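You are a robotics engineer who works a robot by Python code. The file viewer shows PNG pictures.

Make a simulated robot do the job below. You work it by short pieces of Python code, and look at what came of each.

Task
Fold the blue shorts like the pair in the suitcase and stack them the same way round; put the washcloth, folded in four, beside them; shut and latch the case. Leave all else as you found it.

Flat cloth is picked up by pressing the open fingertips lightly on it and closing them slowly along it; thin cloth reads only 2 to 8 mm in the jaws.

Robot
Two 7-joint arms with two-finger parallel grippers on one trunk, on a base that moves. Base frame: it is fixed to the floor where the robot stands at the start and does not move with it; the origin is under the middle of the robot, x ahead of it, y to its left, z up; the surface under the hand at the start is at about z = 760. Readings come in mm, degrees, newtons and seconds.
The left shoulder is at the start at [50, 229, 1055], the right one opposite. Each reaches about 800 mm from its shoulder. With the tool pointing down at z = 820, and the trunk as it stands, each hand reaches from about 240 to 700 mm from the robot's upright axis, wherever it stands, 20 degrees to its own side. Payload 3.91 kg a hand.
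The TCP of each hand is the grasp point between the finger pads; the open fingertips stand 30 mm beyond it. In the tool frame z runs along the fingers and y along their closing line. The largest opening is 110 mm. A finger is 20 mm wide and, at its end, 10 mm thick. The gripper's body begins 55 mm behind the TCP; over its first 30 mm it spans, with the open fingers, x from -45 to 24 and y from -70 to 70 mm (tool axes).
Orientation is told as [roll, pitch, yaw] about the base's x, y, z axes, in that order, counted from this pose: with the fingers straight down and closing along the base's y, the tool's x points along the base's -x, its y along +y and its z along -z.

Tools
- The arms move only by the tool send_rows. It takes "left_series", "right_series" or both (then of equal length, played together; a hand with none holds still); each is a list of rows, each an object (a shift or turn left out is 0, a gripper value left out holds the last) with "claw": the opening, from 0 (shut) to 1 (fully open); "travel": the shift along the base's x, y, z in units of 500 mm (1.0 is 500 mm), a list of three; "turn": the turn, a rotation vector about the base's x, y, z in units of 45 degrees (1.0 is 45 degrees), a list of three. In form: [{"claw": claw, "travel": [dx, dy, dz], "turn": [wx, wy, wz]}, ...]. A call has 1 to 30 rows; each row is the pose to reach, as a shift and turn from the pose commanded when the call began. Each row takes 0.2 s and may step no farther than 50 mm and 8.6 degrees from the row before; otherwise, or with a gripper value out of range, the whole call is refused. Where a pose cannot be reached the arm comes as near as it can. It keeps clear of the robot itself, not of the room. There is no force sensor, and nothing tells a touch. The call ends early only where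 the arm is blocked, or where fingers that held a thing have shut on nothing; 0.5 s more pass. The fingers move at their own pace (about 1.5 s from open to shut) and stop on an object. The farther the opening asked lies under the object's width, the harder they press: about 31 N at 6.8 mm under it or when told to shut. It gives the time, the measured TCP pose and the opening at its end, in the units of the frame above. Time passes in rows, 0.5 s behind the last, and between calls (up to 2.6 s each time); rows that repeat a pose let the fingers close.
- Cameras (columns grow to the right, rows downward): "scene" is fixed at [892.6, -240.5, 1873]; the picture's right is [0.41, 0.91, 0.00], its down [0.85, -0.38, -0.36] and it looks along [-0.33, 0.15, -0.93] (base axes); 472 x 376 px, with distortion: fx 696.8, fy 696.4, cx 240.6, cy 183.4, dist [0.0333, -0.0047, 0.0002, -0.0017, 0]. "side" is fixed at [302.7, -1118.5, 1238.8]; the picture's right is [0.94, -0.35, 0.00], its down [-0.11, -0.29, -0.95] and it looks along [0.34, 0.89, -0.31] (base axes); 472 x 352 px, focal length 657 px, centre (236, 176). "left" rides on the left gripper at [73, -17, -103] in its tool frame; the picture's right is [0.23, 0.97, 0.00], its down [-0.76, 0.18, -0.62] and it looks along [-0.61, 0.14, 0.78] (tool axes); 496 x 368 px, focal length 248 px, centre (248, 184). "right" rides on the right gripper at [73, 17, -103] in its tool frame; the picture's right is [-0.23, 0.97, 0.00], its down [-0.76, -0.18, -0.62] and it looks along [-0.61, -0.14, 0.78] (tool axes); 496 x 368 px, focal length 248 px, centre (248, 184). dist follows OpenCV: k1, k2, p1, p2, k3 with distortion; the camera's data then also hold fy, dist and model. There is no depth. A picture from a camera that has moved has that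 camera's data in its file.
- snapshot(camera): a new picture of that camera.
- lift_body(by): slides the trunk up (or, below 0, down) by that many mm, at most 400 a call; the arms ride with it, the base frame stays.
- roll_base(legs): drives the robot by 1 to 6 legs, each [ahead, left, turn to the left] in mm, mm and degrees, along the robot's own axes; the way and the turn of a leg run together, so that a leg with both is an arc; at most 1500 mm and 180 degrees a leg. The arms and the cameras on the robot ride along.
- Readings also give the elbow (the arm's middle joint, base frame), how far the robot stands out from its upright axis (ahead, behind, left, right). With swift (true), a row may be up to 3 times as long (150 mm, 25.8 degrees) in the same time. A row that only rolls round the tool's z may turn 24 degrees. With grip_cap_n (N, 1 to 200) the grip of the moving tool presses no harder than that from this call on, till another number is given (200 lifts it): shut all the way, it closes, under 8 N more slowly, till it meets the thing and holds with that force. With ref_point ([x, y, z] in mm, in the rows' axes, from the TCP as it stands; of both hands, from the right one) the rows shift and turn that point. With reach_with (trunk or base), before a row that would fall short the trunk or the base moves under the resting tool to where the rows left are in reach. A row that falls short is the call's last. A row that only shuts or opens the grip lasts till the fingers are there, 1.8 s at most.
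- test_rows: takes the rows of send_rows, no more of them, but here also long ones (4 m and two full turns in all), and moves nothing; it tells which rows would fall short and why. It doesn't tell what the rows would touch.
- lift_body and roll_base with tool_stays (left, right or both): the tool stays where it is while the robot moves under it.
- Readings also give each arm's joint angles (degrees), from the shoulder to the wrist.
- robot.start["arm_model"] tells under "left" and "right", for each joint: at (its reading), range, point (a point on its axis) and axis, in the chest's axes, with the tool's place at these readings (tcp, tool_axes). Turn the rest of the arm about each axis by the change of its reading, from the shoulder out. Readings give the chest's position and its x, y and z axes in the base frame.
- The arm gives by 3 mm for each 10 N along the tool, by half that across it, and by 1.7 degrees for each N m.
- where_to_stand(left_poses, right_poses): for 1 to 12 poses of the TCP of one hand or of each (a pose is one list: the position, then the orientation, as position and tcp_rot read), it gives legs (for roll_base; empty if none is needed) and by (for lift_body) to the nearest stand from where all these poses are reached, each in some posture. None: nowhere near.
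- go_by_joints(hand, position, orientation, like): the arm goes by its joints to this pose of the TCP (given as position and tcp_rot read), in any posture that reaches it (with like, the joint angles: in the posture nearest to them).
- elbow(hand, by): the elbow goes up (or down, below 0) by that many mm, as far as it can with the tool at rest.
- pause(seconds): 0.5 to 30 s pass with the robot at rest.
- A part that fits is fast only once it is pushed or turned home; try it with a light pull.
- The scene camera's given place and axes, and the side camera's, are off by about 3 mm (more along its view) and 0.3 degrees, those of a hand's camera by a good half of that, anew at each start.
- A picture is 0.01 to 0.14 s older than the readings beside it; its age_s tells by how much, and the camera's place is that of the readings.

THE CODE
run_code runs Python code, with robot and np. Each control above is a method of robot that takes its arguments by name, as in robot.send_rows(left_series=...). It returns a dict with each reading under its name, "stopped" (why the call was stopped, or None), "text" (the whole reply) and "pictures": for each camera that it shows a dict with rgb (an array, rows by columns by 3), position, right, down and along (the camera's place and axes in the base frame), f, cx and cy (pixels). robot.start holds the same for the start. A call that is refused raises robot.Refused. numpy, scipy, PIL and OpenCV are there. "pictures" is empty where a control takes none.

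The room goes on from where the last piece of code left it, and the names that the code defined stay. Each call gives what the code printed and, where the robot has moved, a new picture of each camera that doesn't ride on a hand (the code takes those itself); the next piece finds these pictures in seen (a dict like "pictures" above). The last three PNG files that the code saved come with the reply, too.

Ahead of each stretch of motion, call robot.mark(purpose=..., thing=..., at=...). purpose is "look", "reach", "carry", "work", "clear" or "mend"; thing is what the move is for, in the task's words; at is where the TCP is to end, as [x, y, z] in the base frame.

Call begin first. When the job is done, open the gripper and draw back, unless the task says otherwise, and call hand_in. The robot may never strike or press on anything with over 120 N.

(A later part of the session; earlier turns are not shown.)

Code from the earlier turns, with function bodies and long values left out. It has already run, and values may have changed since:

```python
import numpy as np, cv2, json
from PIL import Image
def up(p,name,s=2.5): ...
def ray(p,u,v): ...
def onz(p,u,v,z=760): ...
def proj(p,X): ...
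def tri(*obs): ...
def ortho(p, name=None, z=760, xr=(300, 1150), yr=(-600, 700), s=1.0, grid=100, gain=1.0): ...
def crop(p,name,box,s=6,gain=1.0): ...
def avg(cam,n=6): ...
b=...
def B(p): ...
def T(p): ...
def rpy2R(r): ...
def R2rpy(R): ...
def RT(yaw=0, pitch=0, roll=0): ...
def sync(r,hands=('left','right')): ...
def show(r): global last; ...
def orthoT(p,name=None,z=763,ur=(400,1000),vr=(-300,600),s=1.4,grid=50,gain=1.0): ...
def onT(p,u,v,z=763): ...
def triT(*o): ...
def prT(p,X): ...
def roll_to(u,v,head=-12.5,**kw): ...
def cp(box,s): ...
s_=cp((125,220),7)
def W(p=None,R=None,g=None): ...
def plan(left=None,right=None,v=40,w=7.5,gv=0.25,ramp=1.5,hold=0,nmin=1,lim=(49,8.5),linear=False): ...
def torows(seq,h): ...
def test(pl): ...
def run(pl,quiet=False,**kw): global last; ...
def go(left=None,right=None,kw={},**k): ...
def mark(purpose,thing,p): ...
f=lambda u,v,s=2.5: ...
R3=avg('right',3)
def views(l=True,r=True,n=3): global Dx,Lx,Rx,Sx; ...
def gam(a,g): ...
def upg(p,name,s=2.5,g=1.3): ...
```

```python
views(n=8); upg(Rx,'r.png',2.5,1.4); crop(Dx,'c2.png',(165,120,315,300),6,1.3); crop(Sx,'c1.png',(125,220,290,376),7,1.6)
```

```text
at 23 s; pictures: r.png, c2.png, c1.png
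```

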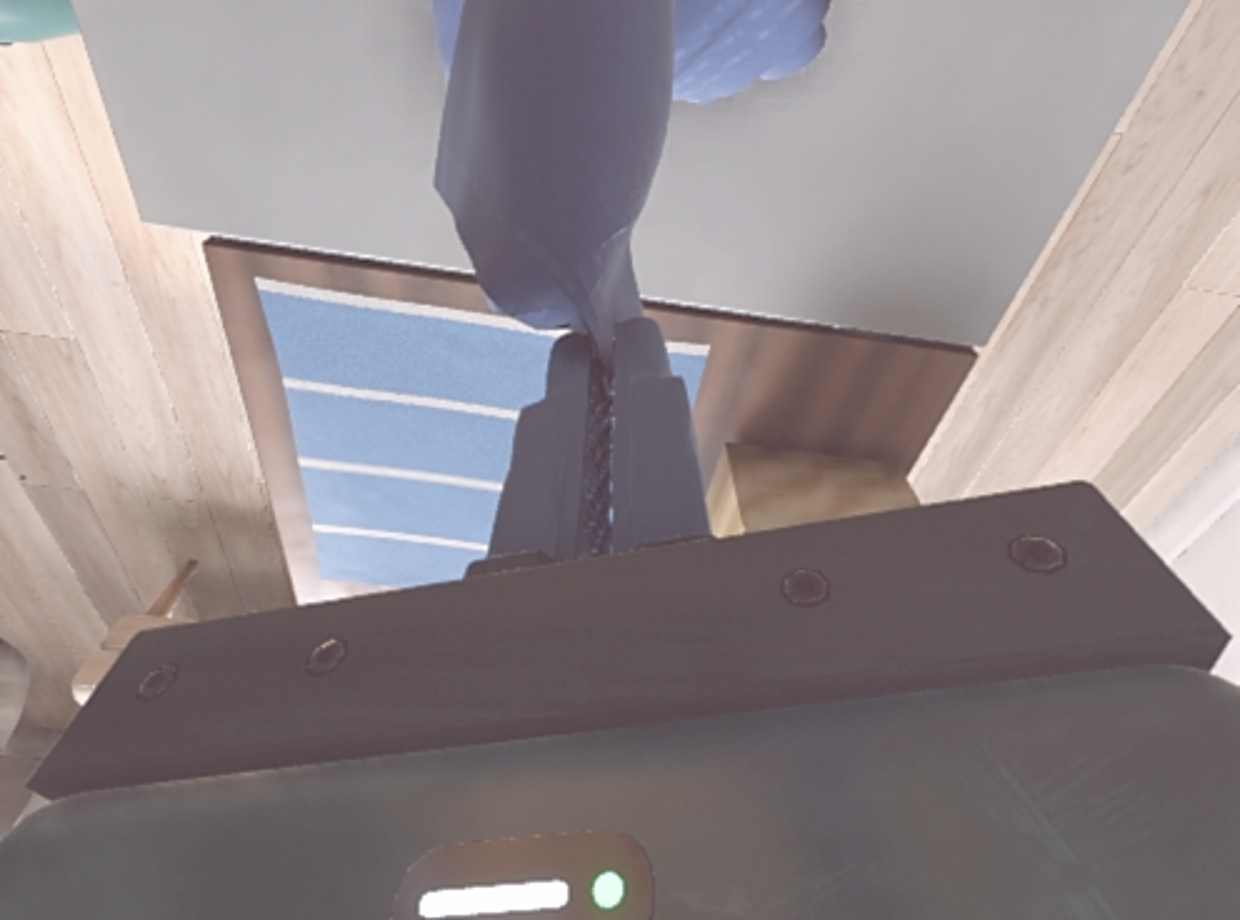

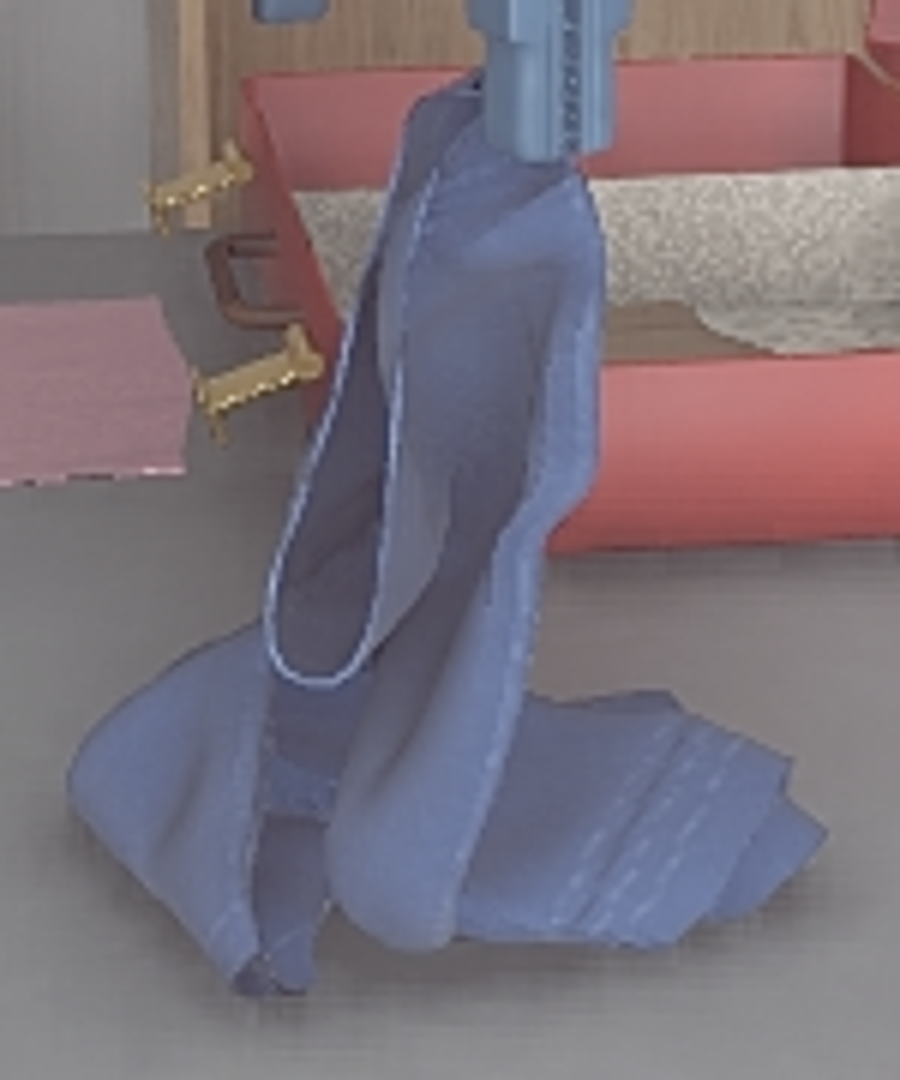

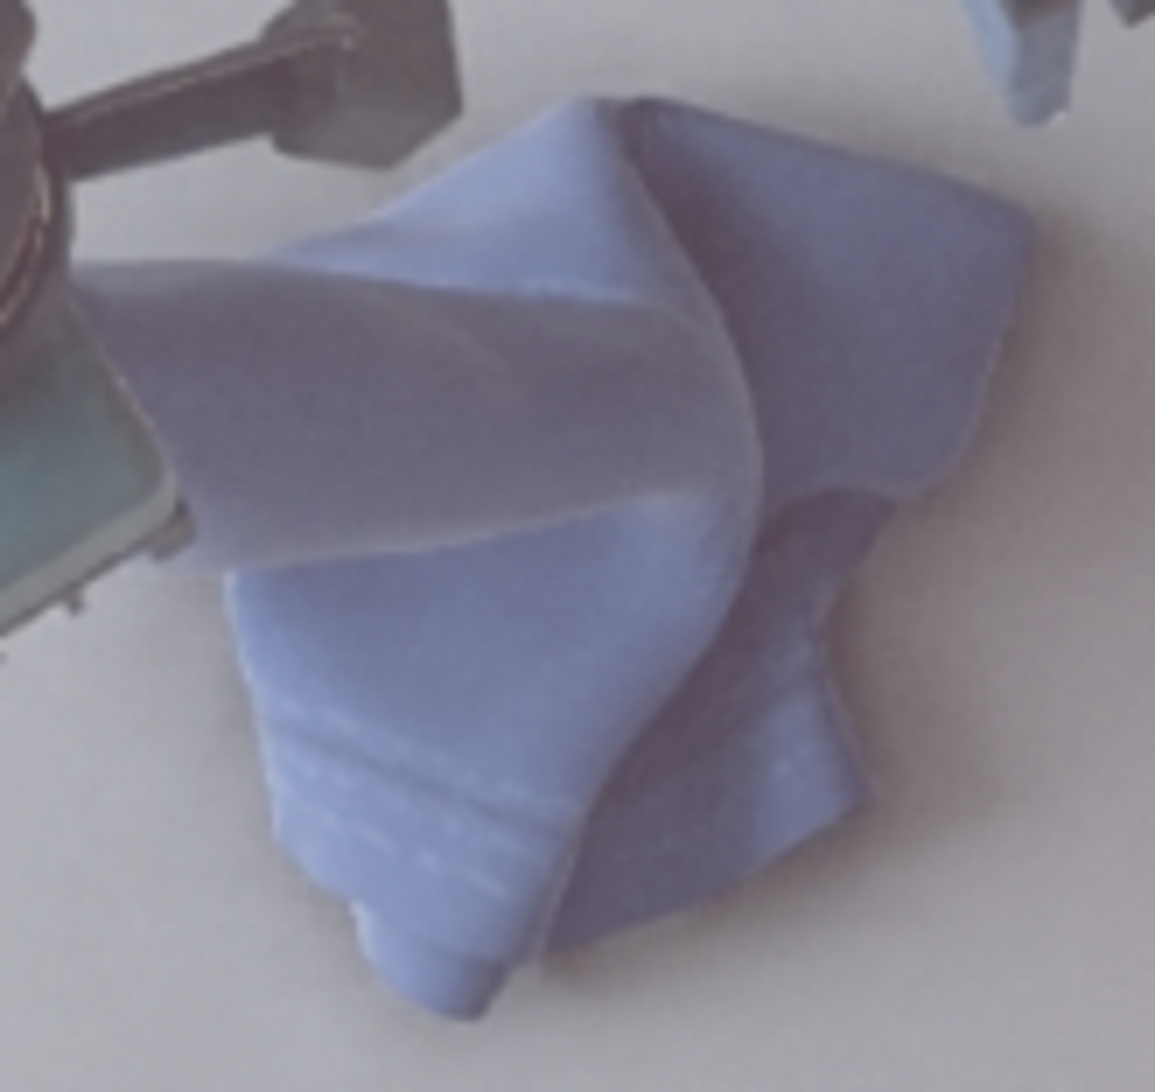

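```python
d2_=cp((165,120),6)
print('W1',triT((Sx,*s_(275,835)),(Dx,*d2_(665,948)),(Rx,*f(705,102))))
print('W2',triT((Sx,*s_(870,800)),(Lx,*f(283,210,2))))
pl=plan(right=[W([660,-110,1150],RT(-45)),W([630,-90,1240],RT(0))]); r=test(pl)
pl=plan(right=[W([660,-110,1150],RT(-45)),W([630,-90,1240],RT(0,-20))]); r=test(pl)
```

```text
W1 (array([ 731. , -118.8,  767.1]), [7.7, 1.5, 7.1])
W2 (array([755.2,  10.8, 766.5]), [5.0, 5.0])
rows 11 every row is in reach
rows 12 every row is in reach
at 23 s; pictures: scene, side
```

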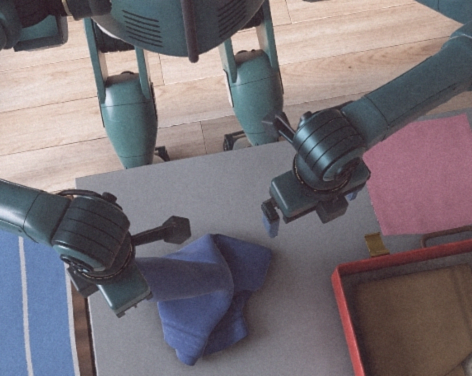

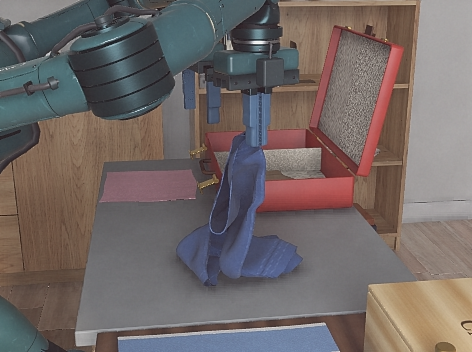

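```python
pl=plan(right=[W([665,-105,1150],RT(-45)),W([640,-85,1245],RT(0))],left=[W([625,150,995],RT(45,20)),W([610,150,980],RT(90,55))],v=25); r=test(pl)
mark('work','blue shorts',[640,-85,1245])
r=run(pl)
views(n=5); upg(Sx,'s.png'); upg(Dx,'d.png'); upg(Lx,'l.png',2)
```

```text
rows 15 every row is in reach
t=26.2 stop=None base=[205.4, -45.1, -12.2] (T [210.   0.]) chestz=1056
 left T=[610.  150.2 980.1] err=[-0.   0.2  0.1] rpyT=[ 0.  54.9 90.1] w=109.8 q=[98, 67, -92, 115, -43, 55, -56] elbT=[ 391.  511. 1073.]
 right T=[ 640.6  -85.1 1245.4] err=[ 0.6 -0.1  0.4] rpyT=[ 0.  -0.1 -0.2] w=3.4 q=[142, 13, -105, 57, -45, 115, -132] elbT=[ 454. -273. 1294.]
at 29 s; pictures: scene, side, s.png, d.png, l.png
```

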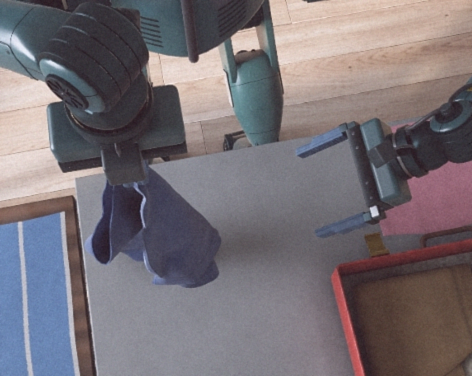

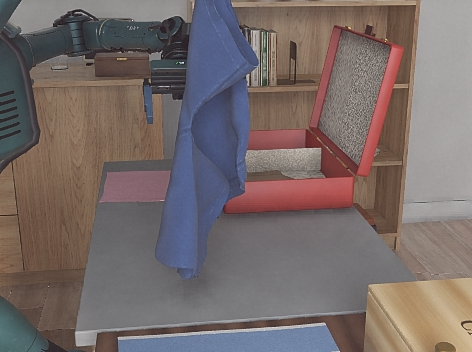

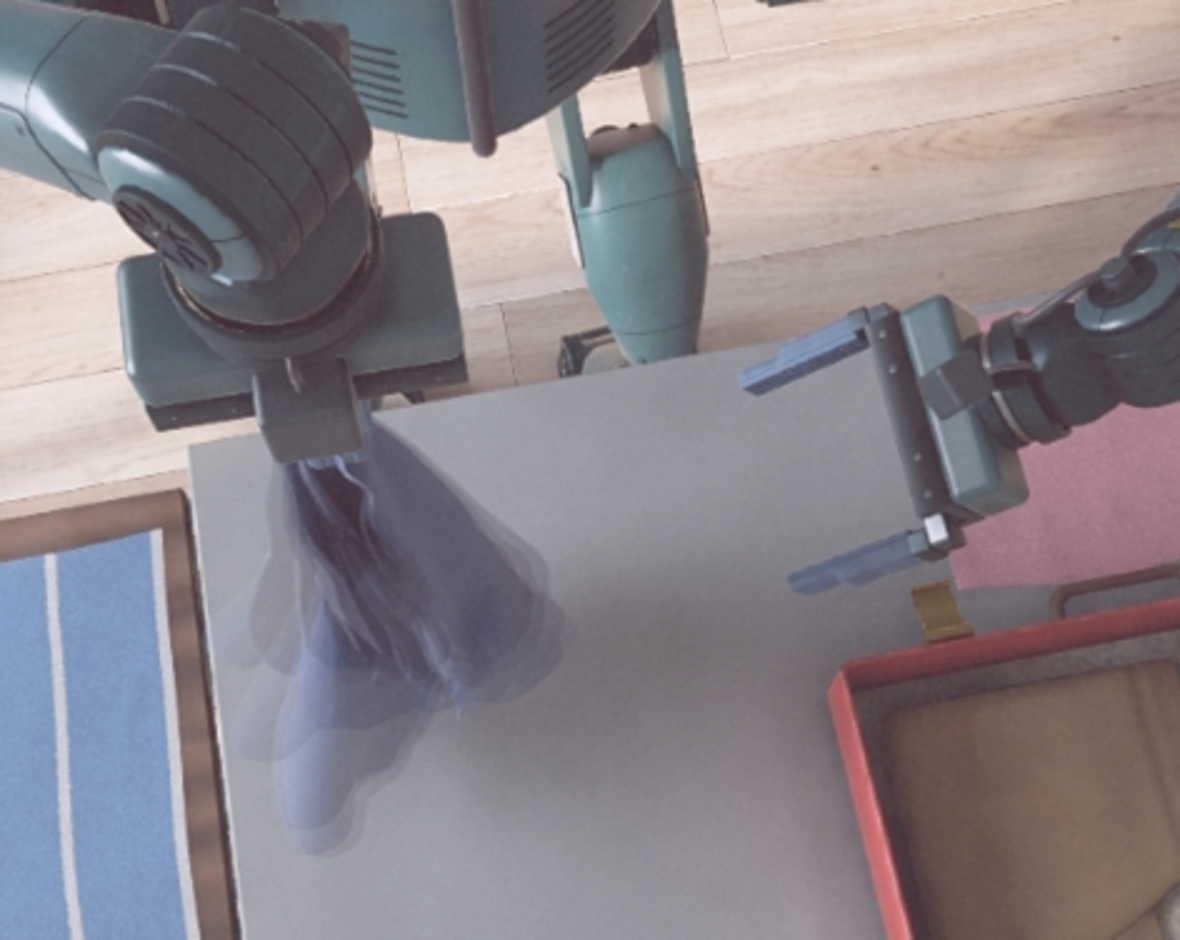

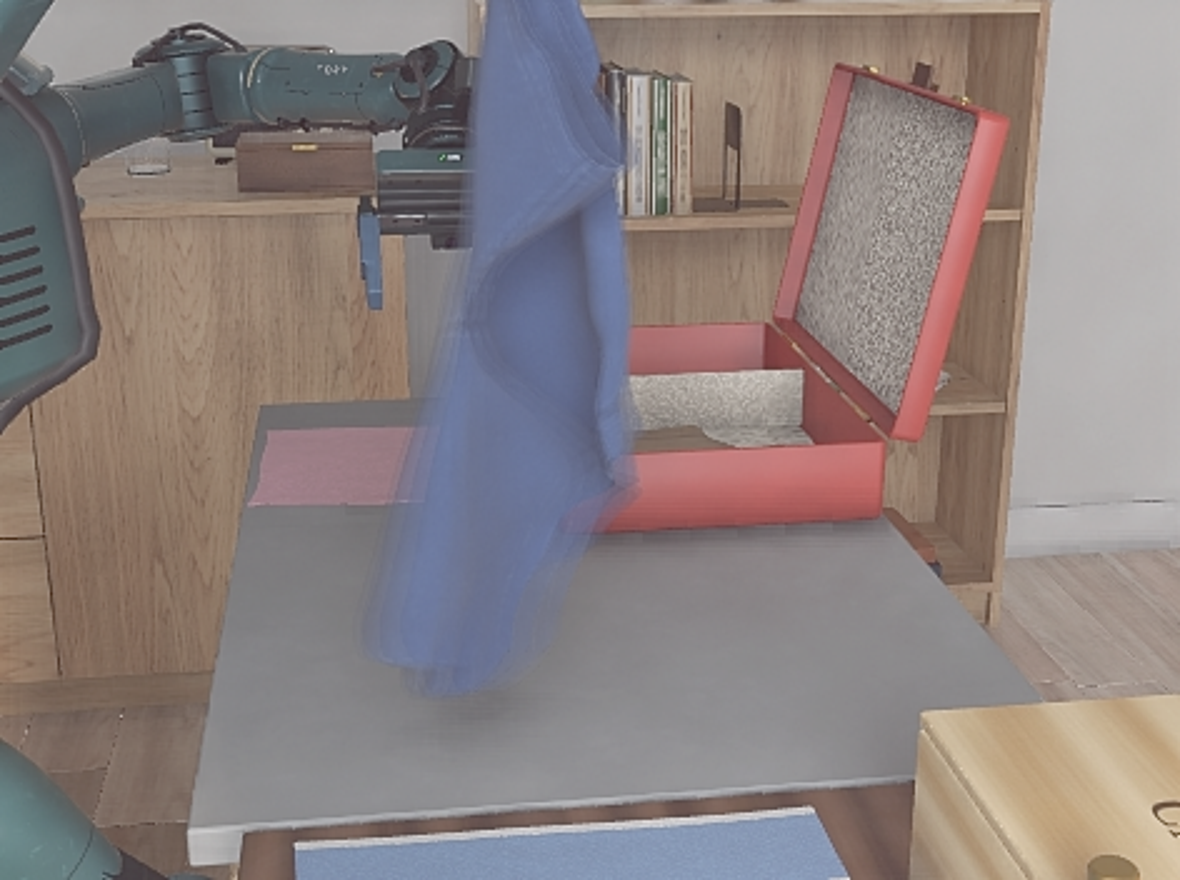

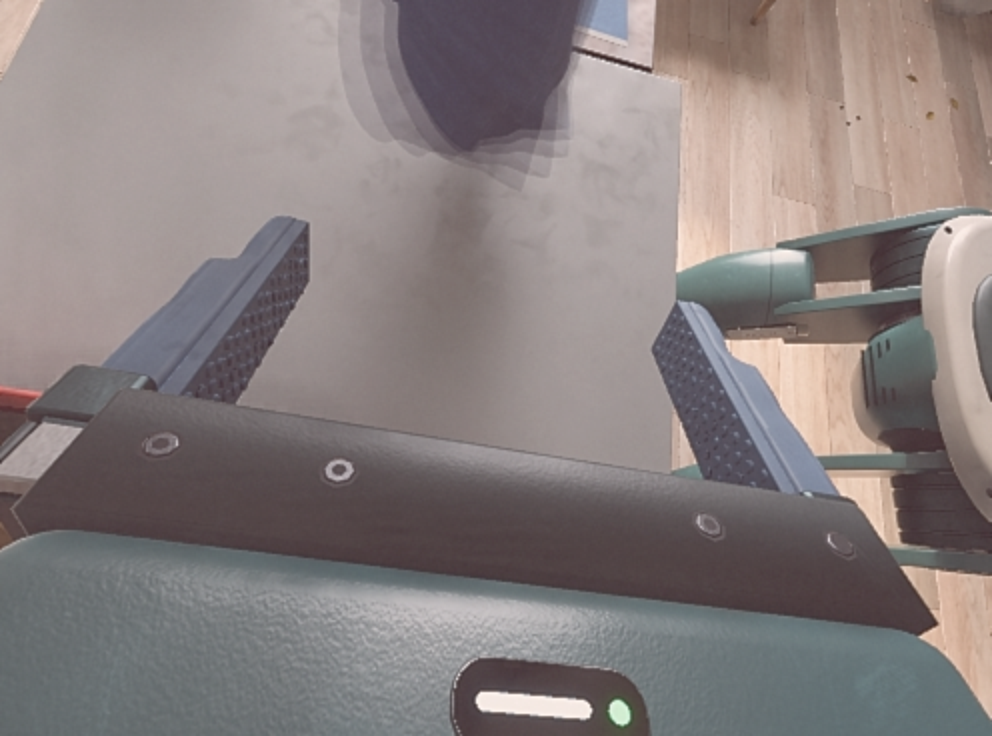

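```python
a=robot.snapshot(camera='side'); print(a['time_s'])
views(n=1); b=robot.snapshot(camera='side'); print(b['time_s'], np.abs(a['pictures']['side']['rgb'].astype(int)-b['pictures']['side']['rgb']).mean())
crop(Sx,'s.png',(60,130,260,340),5,1.8); crop(Dx,'d.png',(130,0,290,300),4,1.3); crop(Lx,'l.png',(130,0,340,130),5,1.8)
```

```text
Traceback (most recent call last):
  File "code17", line 2, in <module>
    a=robot.snapshot(camera='side'); print(a['time_s'])
                                           ~^^^^^^^^^^
KeyError: 'time_s'
at 32 s; pictures: none, as the robot has not moved
```

```python
a=robot.snapshot(camera='side'); print(a['text'])
views(n=1); b=robot.snapshot(camera='side'); print(b['text'], np.abs(a['pictures']['side']['rgb'].astype(int)-b['pictures']['side']['rgb']).mean())
crop(Sx,'s.png',(60,130,260,340),5,1.8); crop(Dx,'d.png',(130,0,290,300),4,1.3); crop(Lx,'l.png',(130,0,340,130),5,1.8)
```

```text
taken
taken 1.7355346366204416
at 36 s; pictures: s.png, d.png, l.png
```

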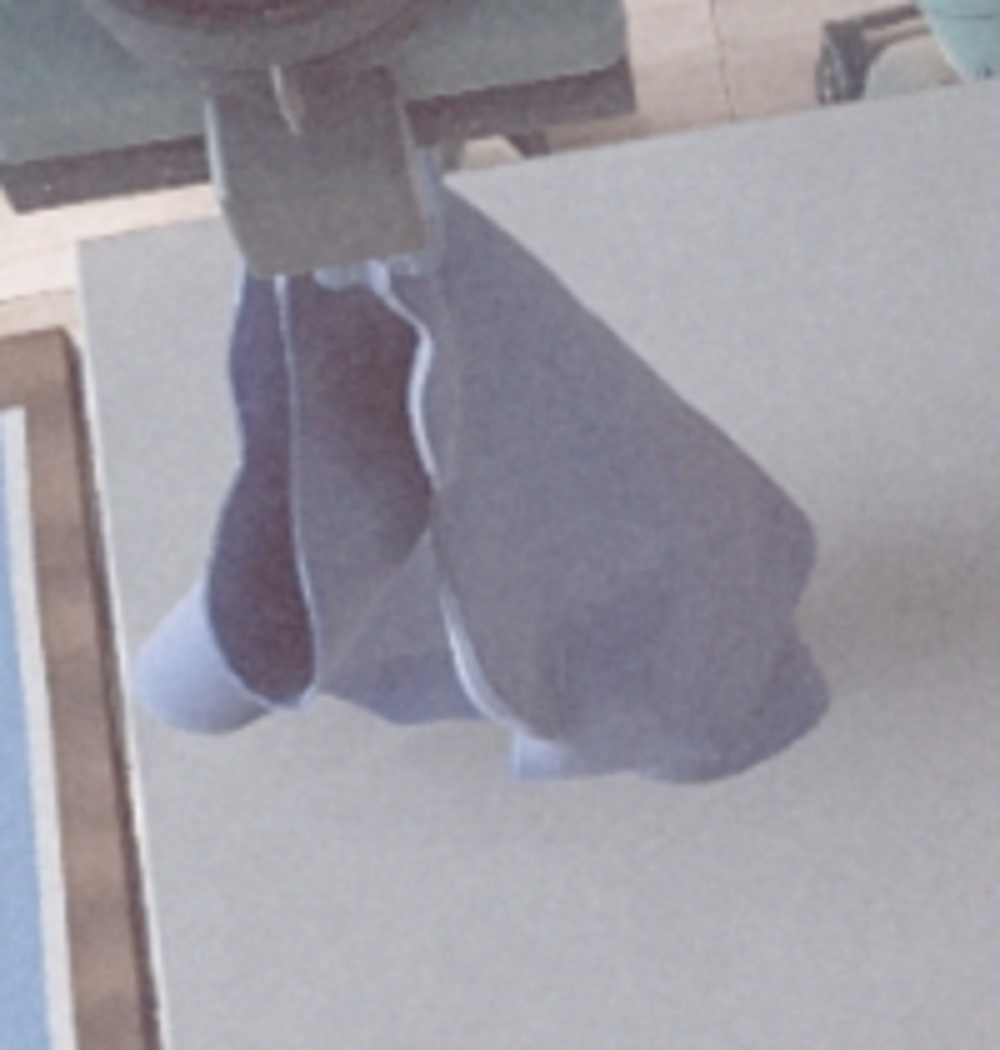

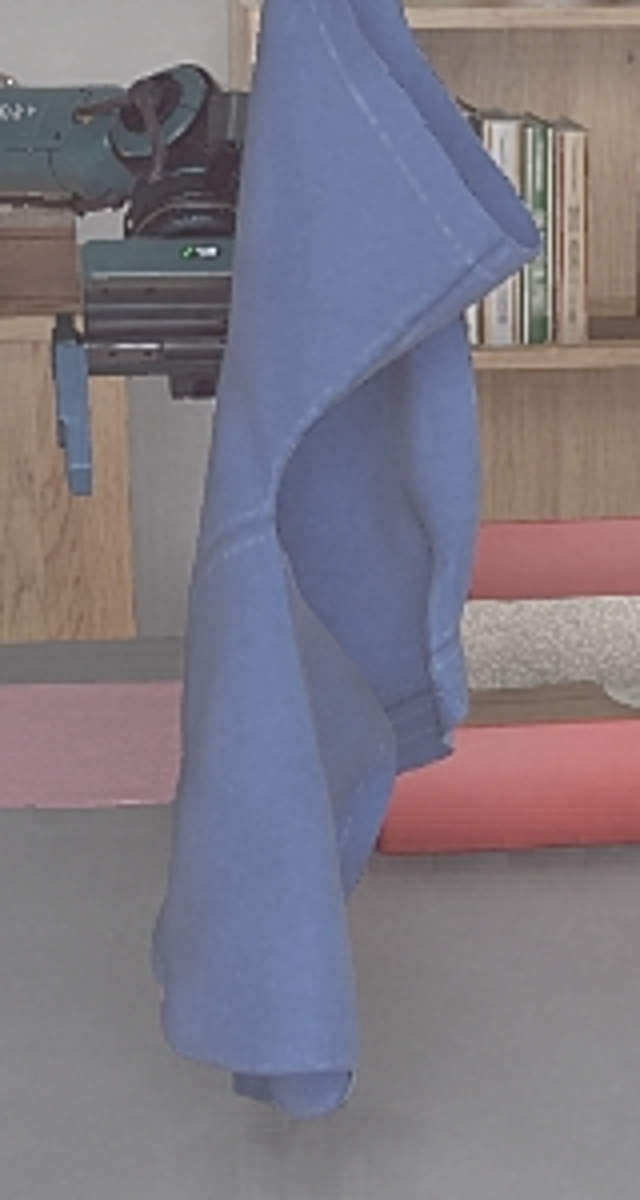

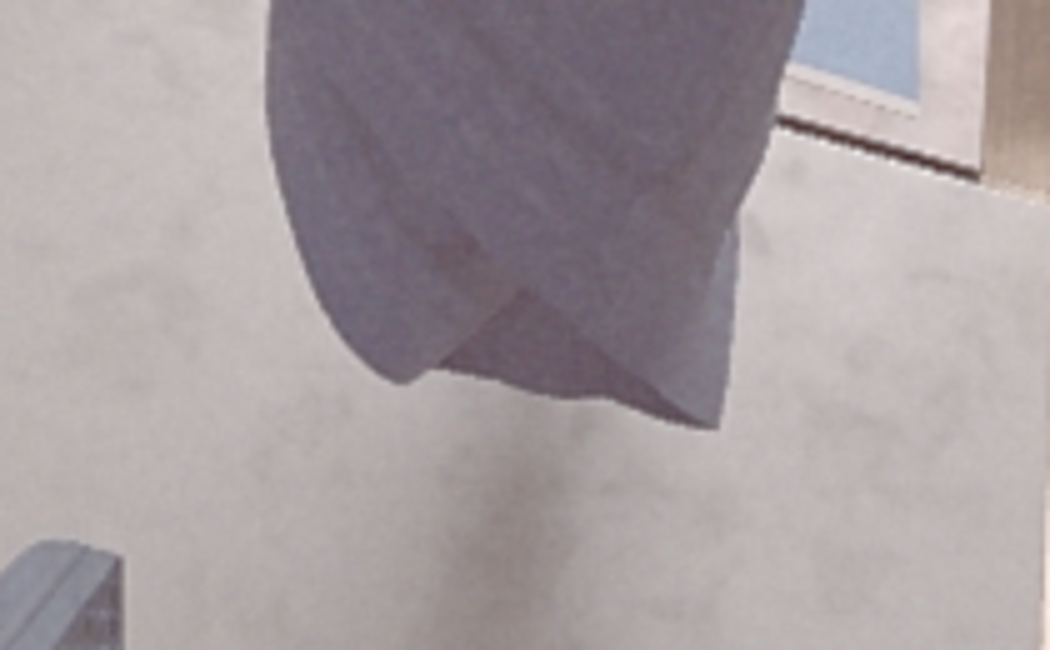

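```python
views(n=1); A1=(Sx,Dx,Lx,Rx); views(n=1)
print([np.abs(a['rgb'].astype(int)-b['rgb']).mean().round(2) for a,b in zip(A1,(Sx,Dx,Lx,Rx))])
views(n=3)
crop(Sx,'s.png',(60,130,260,340),5,1.8); crop(Dx,'d.png',(130,0,290,300),4,1.3); upg(Rx,'r.png',2.5,1.6)
```

```text
[np.float64(3.37), np.float64(1.42), np.float64(5.52), np.float64(1.51)]
at 39 s; pictures: s.png, d.png, r.png
```

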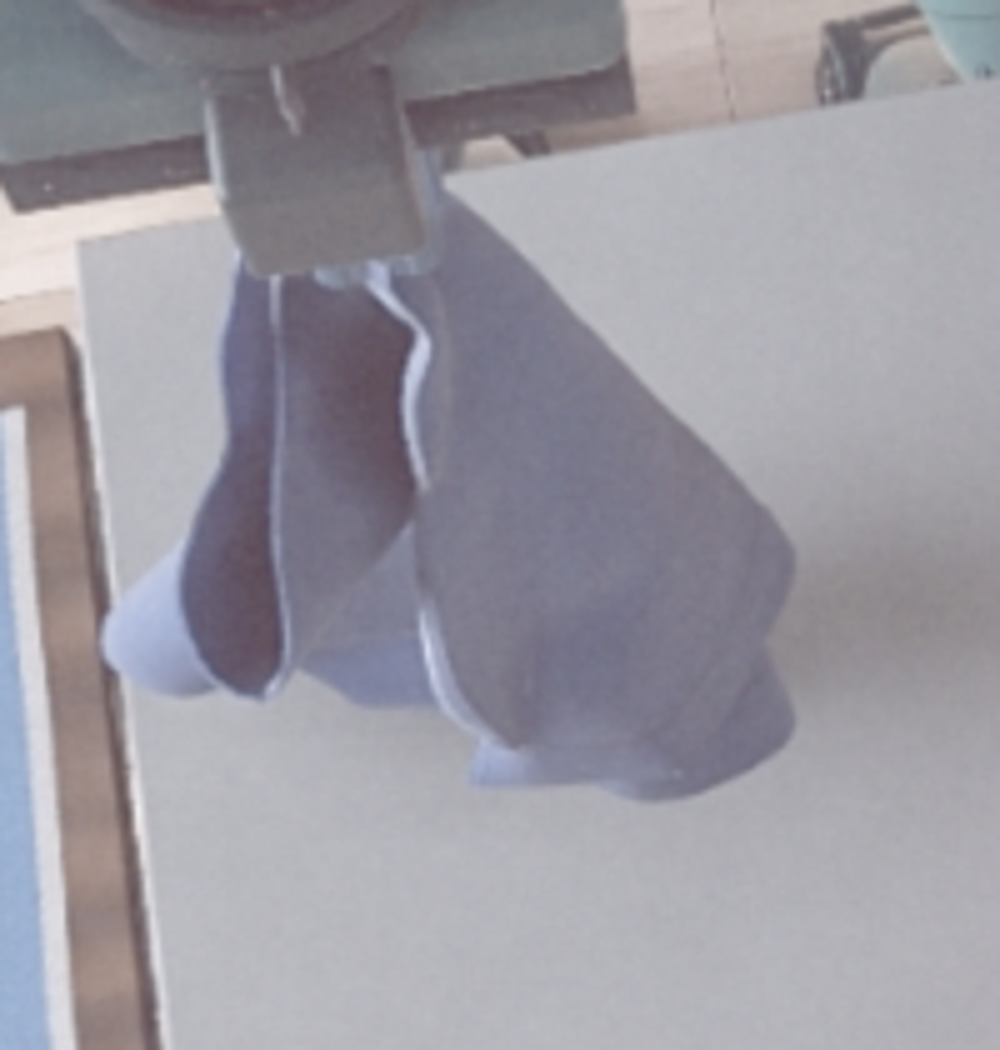

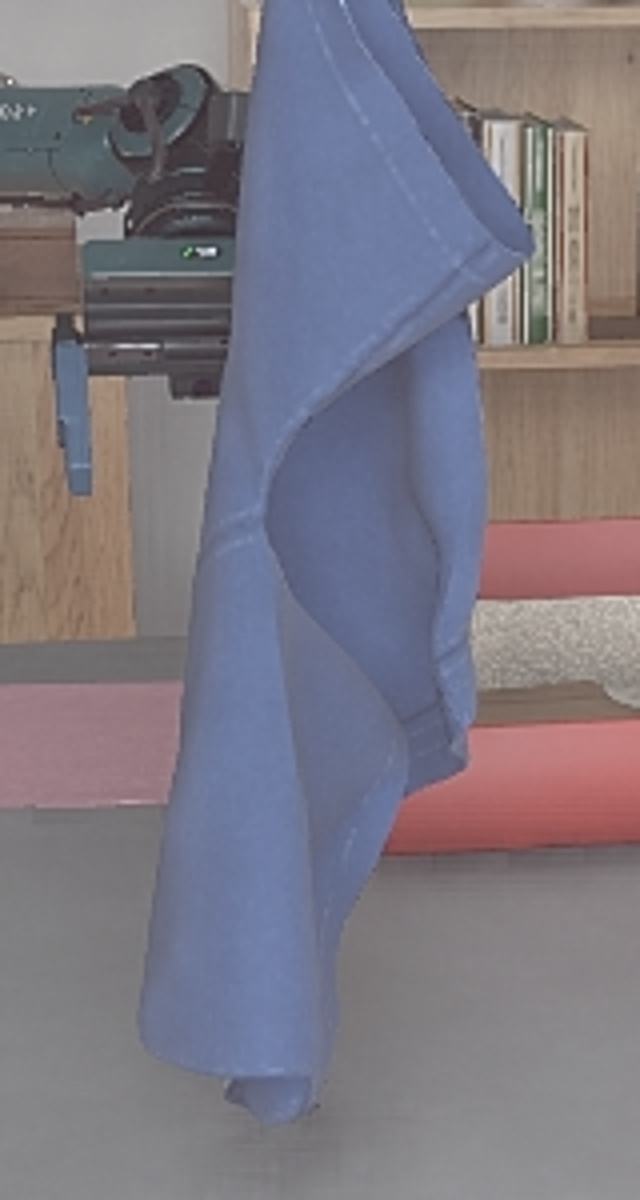

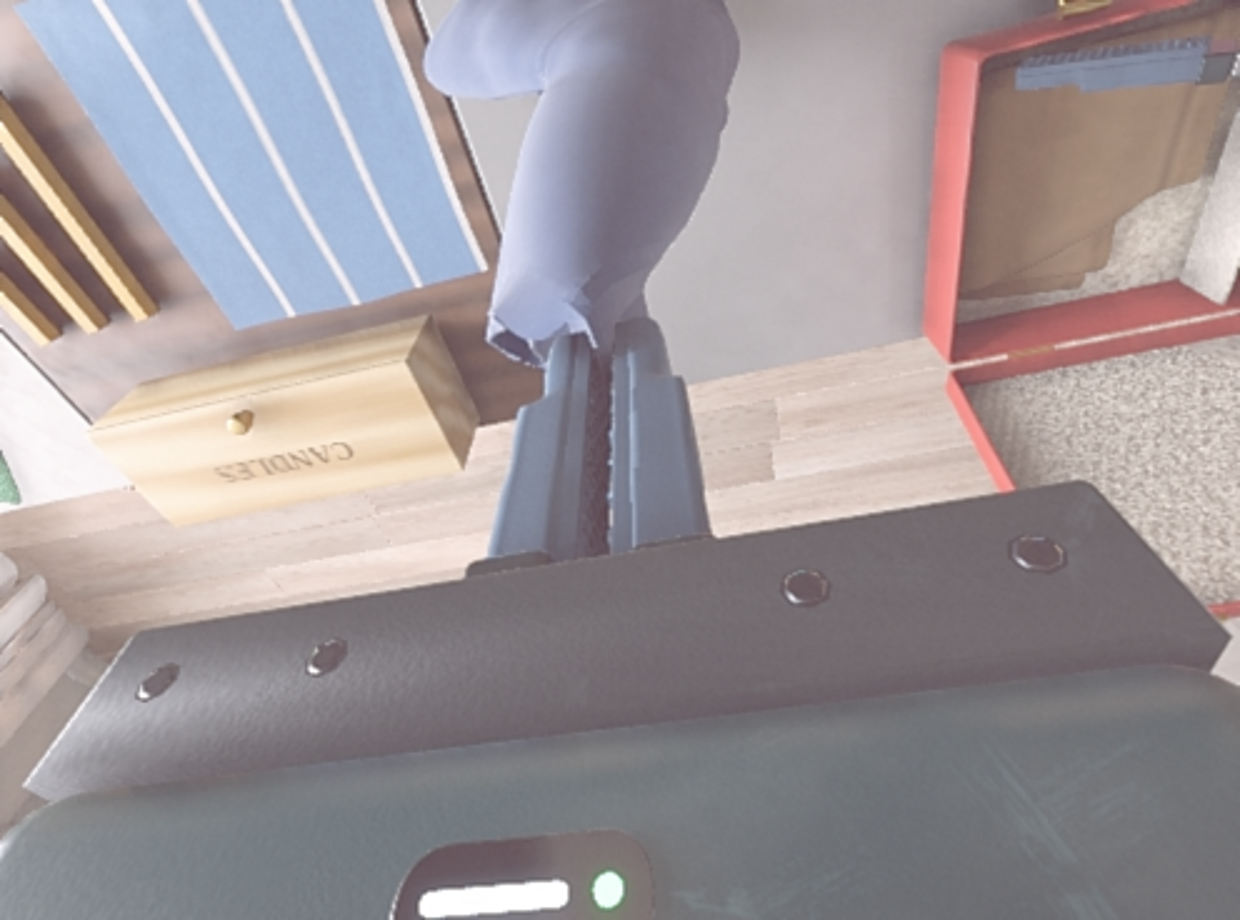

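```python
Rtan=avg('right',8)
orthoT(Rtan,'o1.png',z=778,ur=(660,980),vr=(130,450),s=3,gain=1.3)
s3=cp((60,130),5); d3=cp((130,0),4)
print('W1',triT((Sx,*s3(472,785)),(Dx,*d3(466,768))))
print('A1',triT((Sx,*s3(270,698)),(Dx,*d3(533,250))))
print('A2',triT((Sx,*s3(365,708)),(Dx,*d3(405,745))))
print('leg2 lobe',triT((Sx,*s3(105,640)),(Dx,*d3(230,1075))))
print('seam mid',triT((Sx,*s3(430,620)),(Dx,*d3(470,500))))
for px in [(795,560),(795,720),(660,800)]:
    print(px,[onT(Sx,*s3(*px),z) for z in (790,830,870)])
print('chest',[ (lambda o,d:T(o+d*((0-T(o)[1])/T(d)[1])).round())(*ray(Dx,*px)) for px in [(39,130),(33,85),(10,30)]])
```

```text
W1 (array([ 684.8, -116.6,  912.7]), [0.8, 0.8])
A1 (array([ 703.5, -142.5, 1107.6]), [1.6, 1.6])
A2 (array([ 660.2, -140.4,  930.6]), [2.5, 2.5])
leg2 lobe (array([ 594. , -223.2,  842.9]), [7.5, 7.5])
seam mid (array([ 676.5, -114.2, 1017.4]), [8.9, 8.9])
(795, 560) [array([603.2, -13. , 790. ]), array([615., -14., 830.]), array([626.8, -15.1, 870. ])]
(795, 720) [array([655. , -22.8, 790. ]), array([664.9, -23.5, 830. ]), array([674.8, -24.2, 870. ])]
(660, 800) [array([671.7, -69.2, 790. ]), array([681. , -68.2, 830. ]), array([690.3, -67.2, 870. ])]
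chest [array([376.,   0., 989.]), array([ 374.,   -0., 1060.]), array([ 348.,    0., 1142.])]
at 39 s; pictures: o1.png
```

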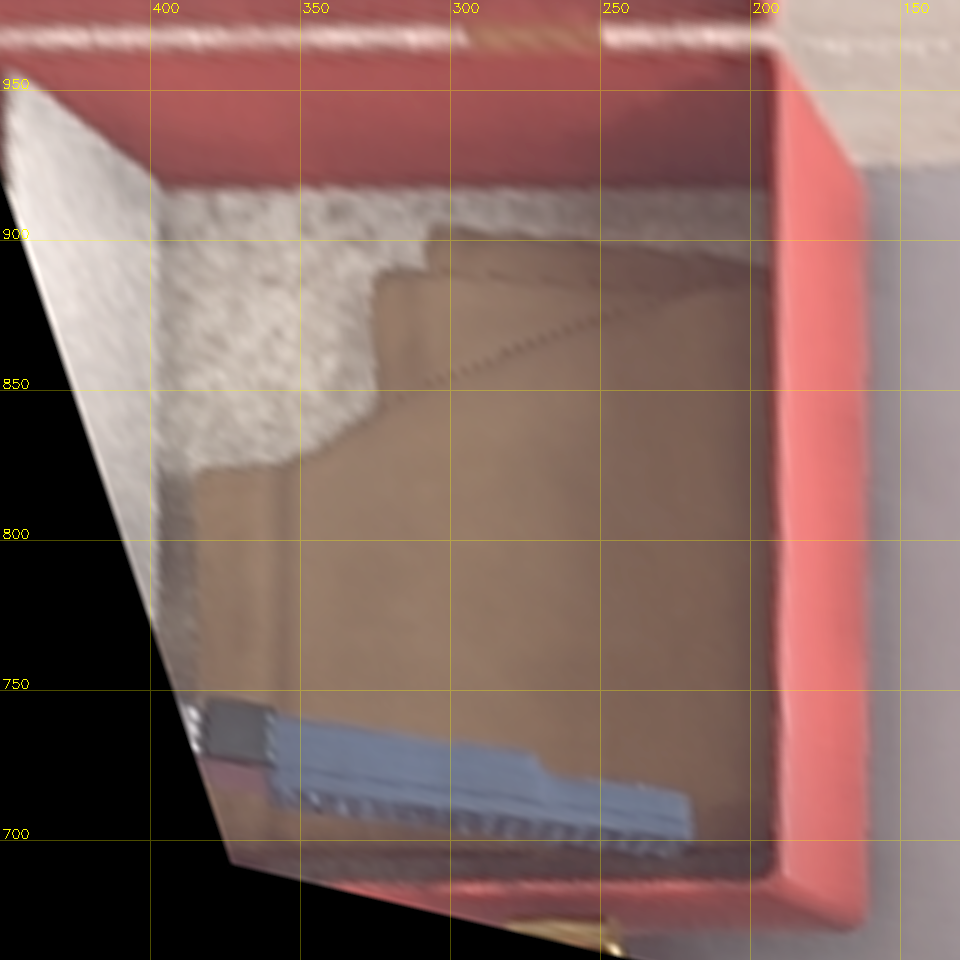

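```python
def onv(p,u,v,vv):
    o,d=ray(p,u,v); o=T(o); d=T(d); return (o+d*(vv-o[1])/d[1]).round()
def onu(p,u,v,uu):
    o,d=ray(p,u,v); o=T(o); d=T(d); return (o+d*(uu-o[0])/d[0]).round()
print([onv(Dx,*d3(280,1125),vv) for vv in (-150,-100,-50)])
print([onT(Lx,130+718/5,428/5,z) for z in (770,790,810)])
pl=plan(right=[W([590,0,1250],RT(18,-8)),W([560,45,1225],RT(30,-12)),W([600,45,1195],RT(30,-15)),W([700,35,1150],RT(25,-20))],left=[W([630,220,975]),W([640,240,970])],v=[14,10,14,20]); r=test(pl)
```

```text
[array([ 609., -150.,  788.]), array([ 613., -100.,  762.]), array([618., -50., 737.])]
[array([558.3, -77.5, 770. ]), array([562.5, -61. , 790. ]), array([566.7, -44.5, 810. ])]
rows 24 every row is in reach
at 39 s; pictures: scene, side
```

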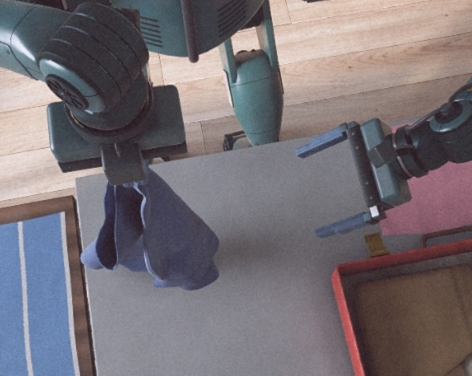

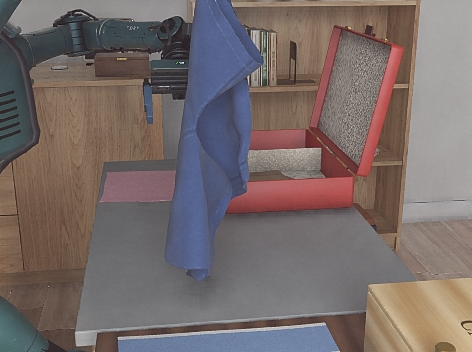

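```python
pl=plan(right=[W([595,5,1250],RT(18,-8)),W([572,55,1222],RT(30,-12)),W([610,55,1195],RT(30,-15)),W([710,45,1150],RT(25,-20))],left=[W([630,220,975]),W([640,240,970])],v=[14,10,14,20])
mark('work','blue shorts',[710,45,1150])
r=run(pl)
views(n=1); upg(Sx,'s.png',2.5,1.5); upg(Dx,'d.png'); upg(Lx,'l.png',2,1.5)
```

```text
t=44.1 stop=None base=[205.4, -45.1, -12.2] (T [210.   0.]) chestz=1056
 left T=[640.2 240.  970.4] err=[ 0.2 -0.   0.4] rpyT=[ 0.1 54.8 90.1] w=109.8 q=[96, 72, -93, 101, -37, 68, -70] elbT=[ 368.  521. 1066.]
 right T=[ 710.3   44.9 1150.4] err=[ 0.3 -0.1  0.4] rpyT=[  0.2 -20.   24.8] w=3.4 q=[132, 4, -103, 65, -60, 84, -145] elbT=[ 493. -230. 1261.]
at 45 s; pictures: scene, side, s.png, d.png, l.png
```

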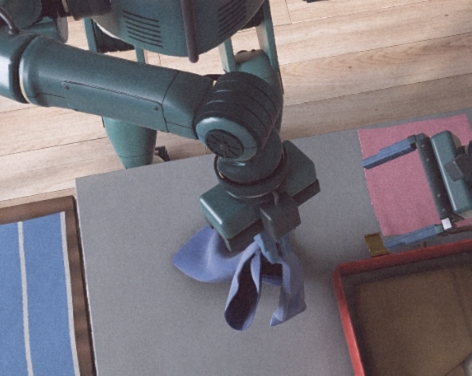

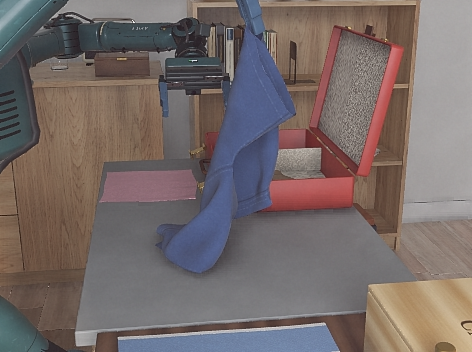

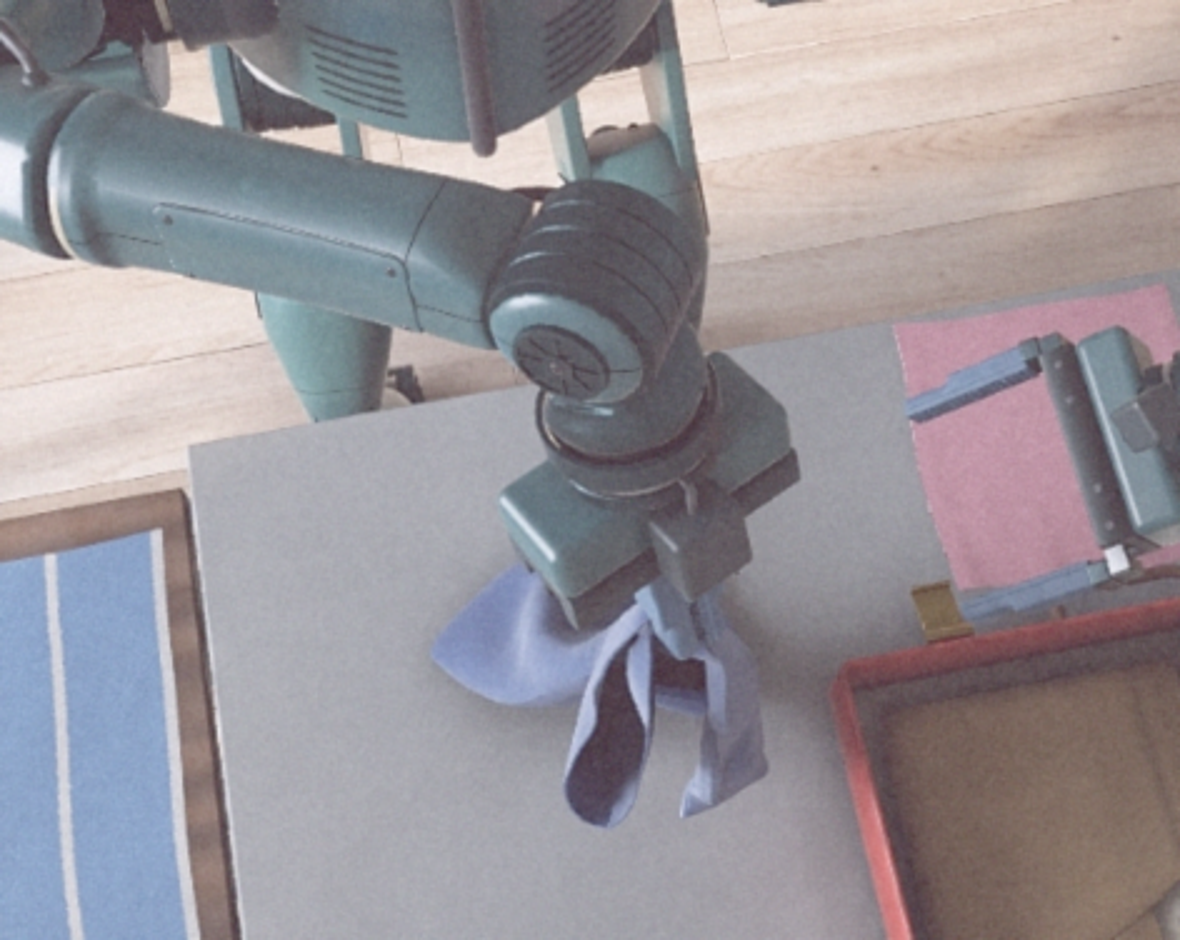

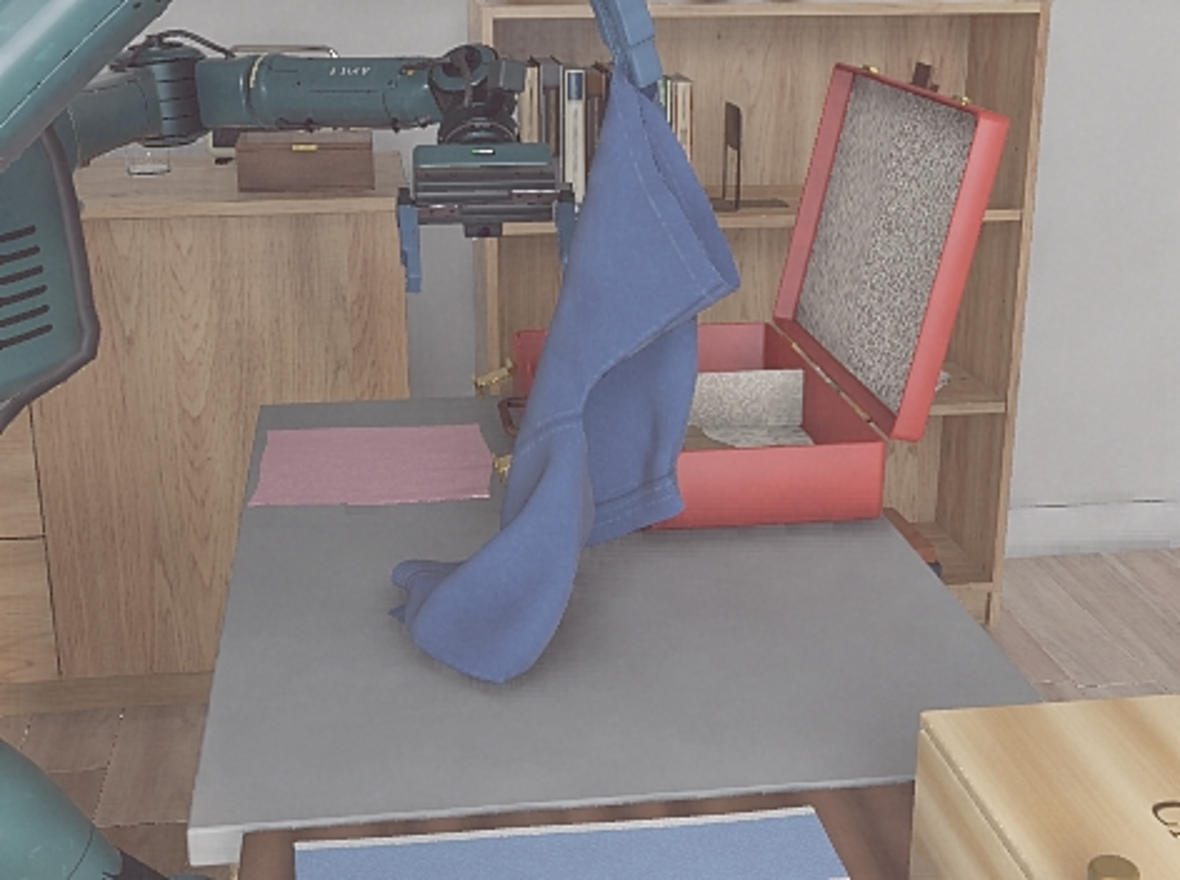

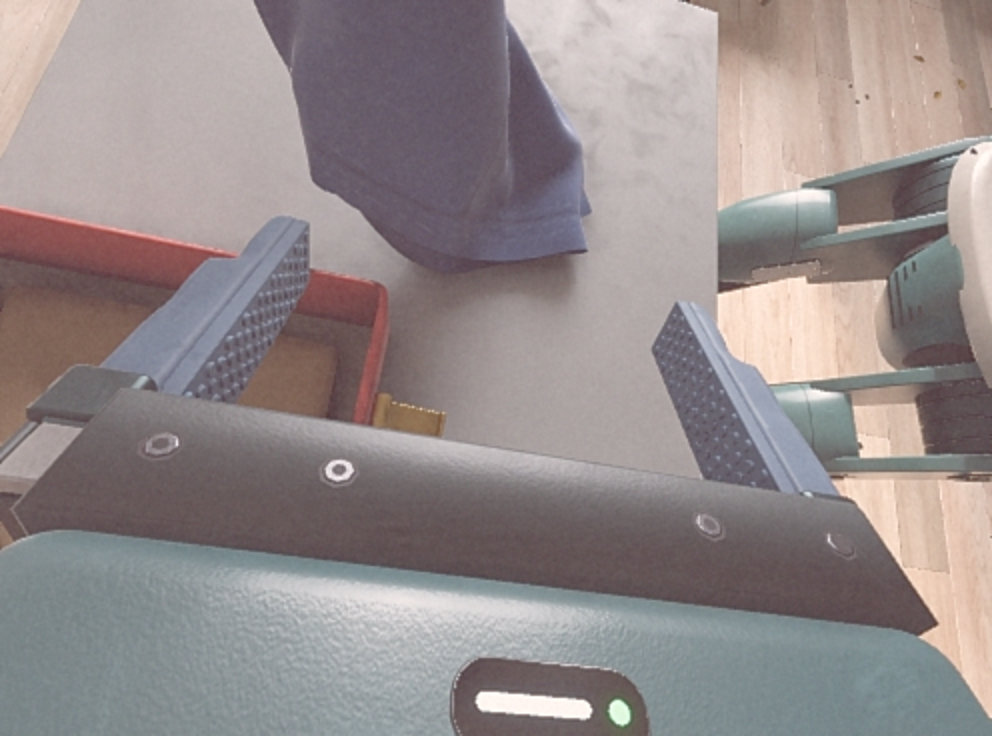

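```python
print('W1',triT((Sx,*f(683,818)),(Dx,*f(683,512))))
print('W2',triT((Lx,*f(588,252,2)),(Dx,*f(392,570))))
pl=plan(right=[W([745,80,1115],RT(25,-20)),W([755,60,1090],RT(25,-20)),W([760,-25,1068],RT(22,-15)),W([760,-115,1010],RT(15,-10)),W([755,-175,945],RT(10,-5))],v=[18,14,22,25,25]); r=test(pl)
mark('work','blue shorts',[755,-175,945])
r=run(pl)
views(n=2); upg(Sx,'s.png',2.5,1.5); upg(Dx,'d.png'); upg(Lx,'l.png',2,1.5)
```

```text
W1 (array([758.6,  40.7, 829.8]), [1.5, 1.5])
W2 (array([553.8,  87.4, 778.3]), [1.8, 1.8])
rows 19 every row is in reach
t=49.0 stop=None base=[205.4, -45.1, -12.1] (T [210.   0.]) chestz=1056
 left T=[640.2 240.  970.3] err=[ 0.2 -0.   0.3] rpyT=[ 0.1 54.8 90.1] w=109.8 q=[96, 72, -93, 101, -37, 68, -70] elbT=[ 368.  521. 1067.]
 right T=[ 755.3 -174.9  944.7] err=[ 0.3  0.1 -0.3] rpyT=[ 0.  -5.1 10. ] w=3.4 q=[118, 31, -120, 82, -67, 76, -146] elbT=[ 509. -368. 1177.]
at 49 s; pictures: scene, side, s.png, d.png, l.png
```

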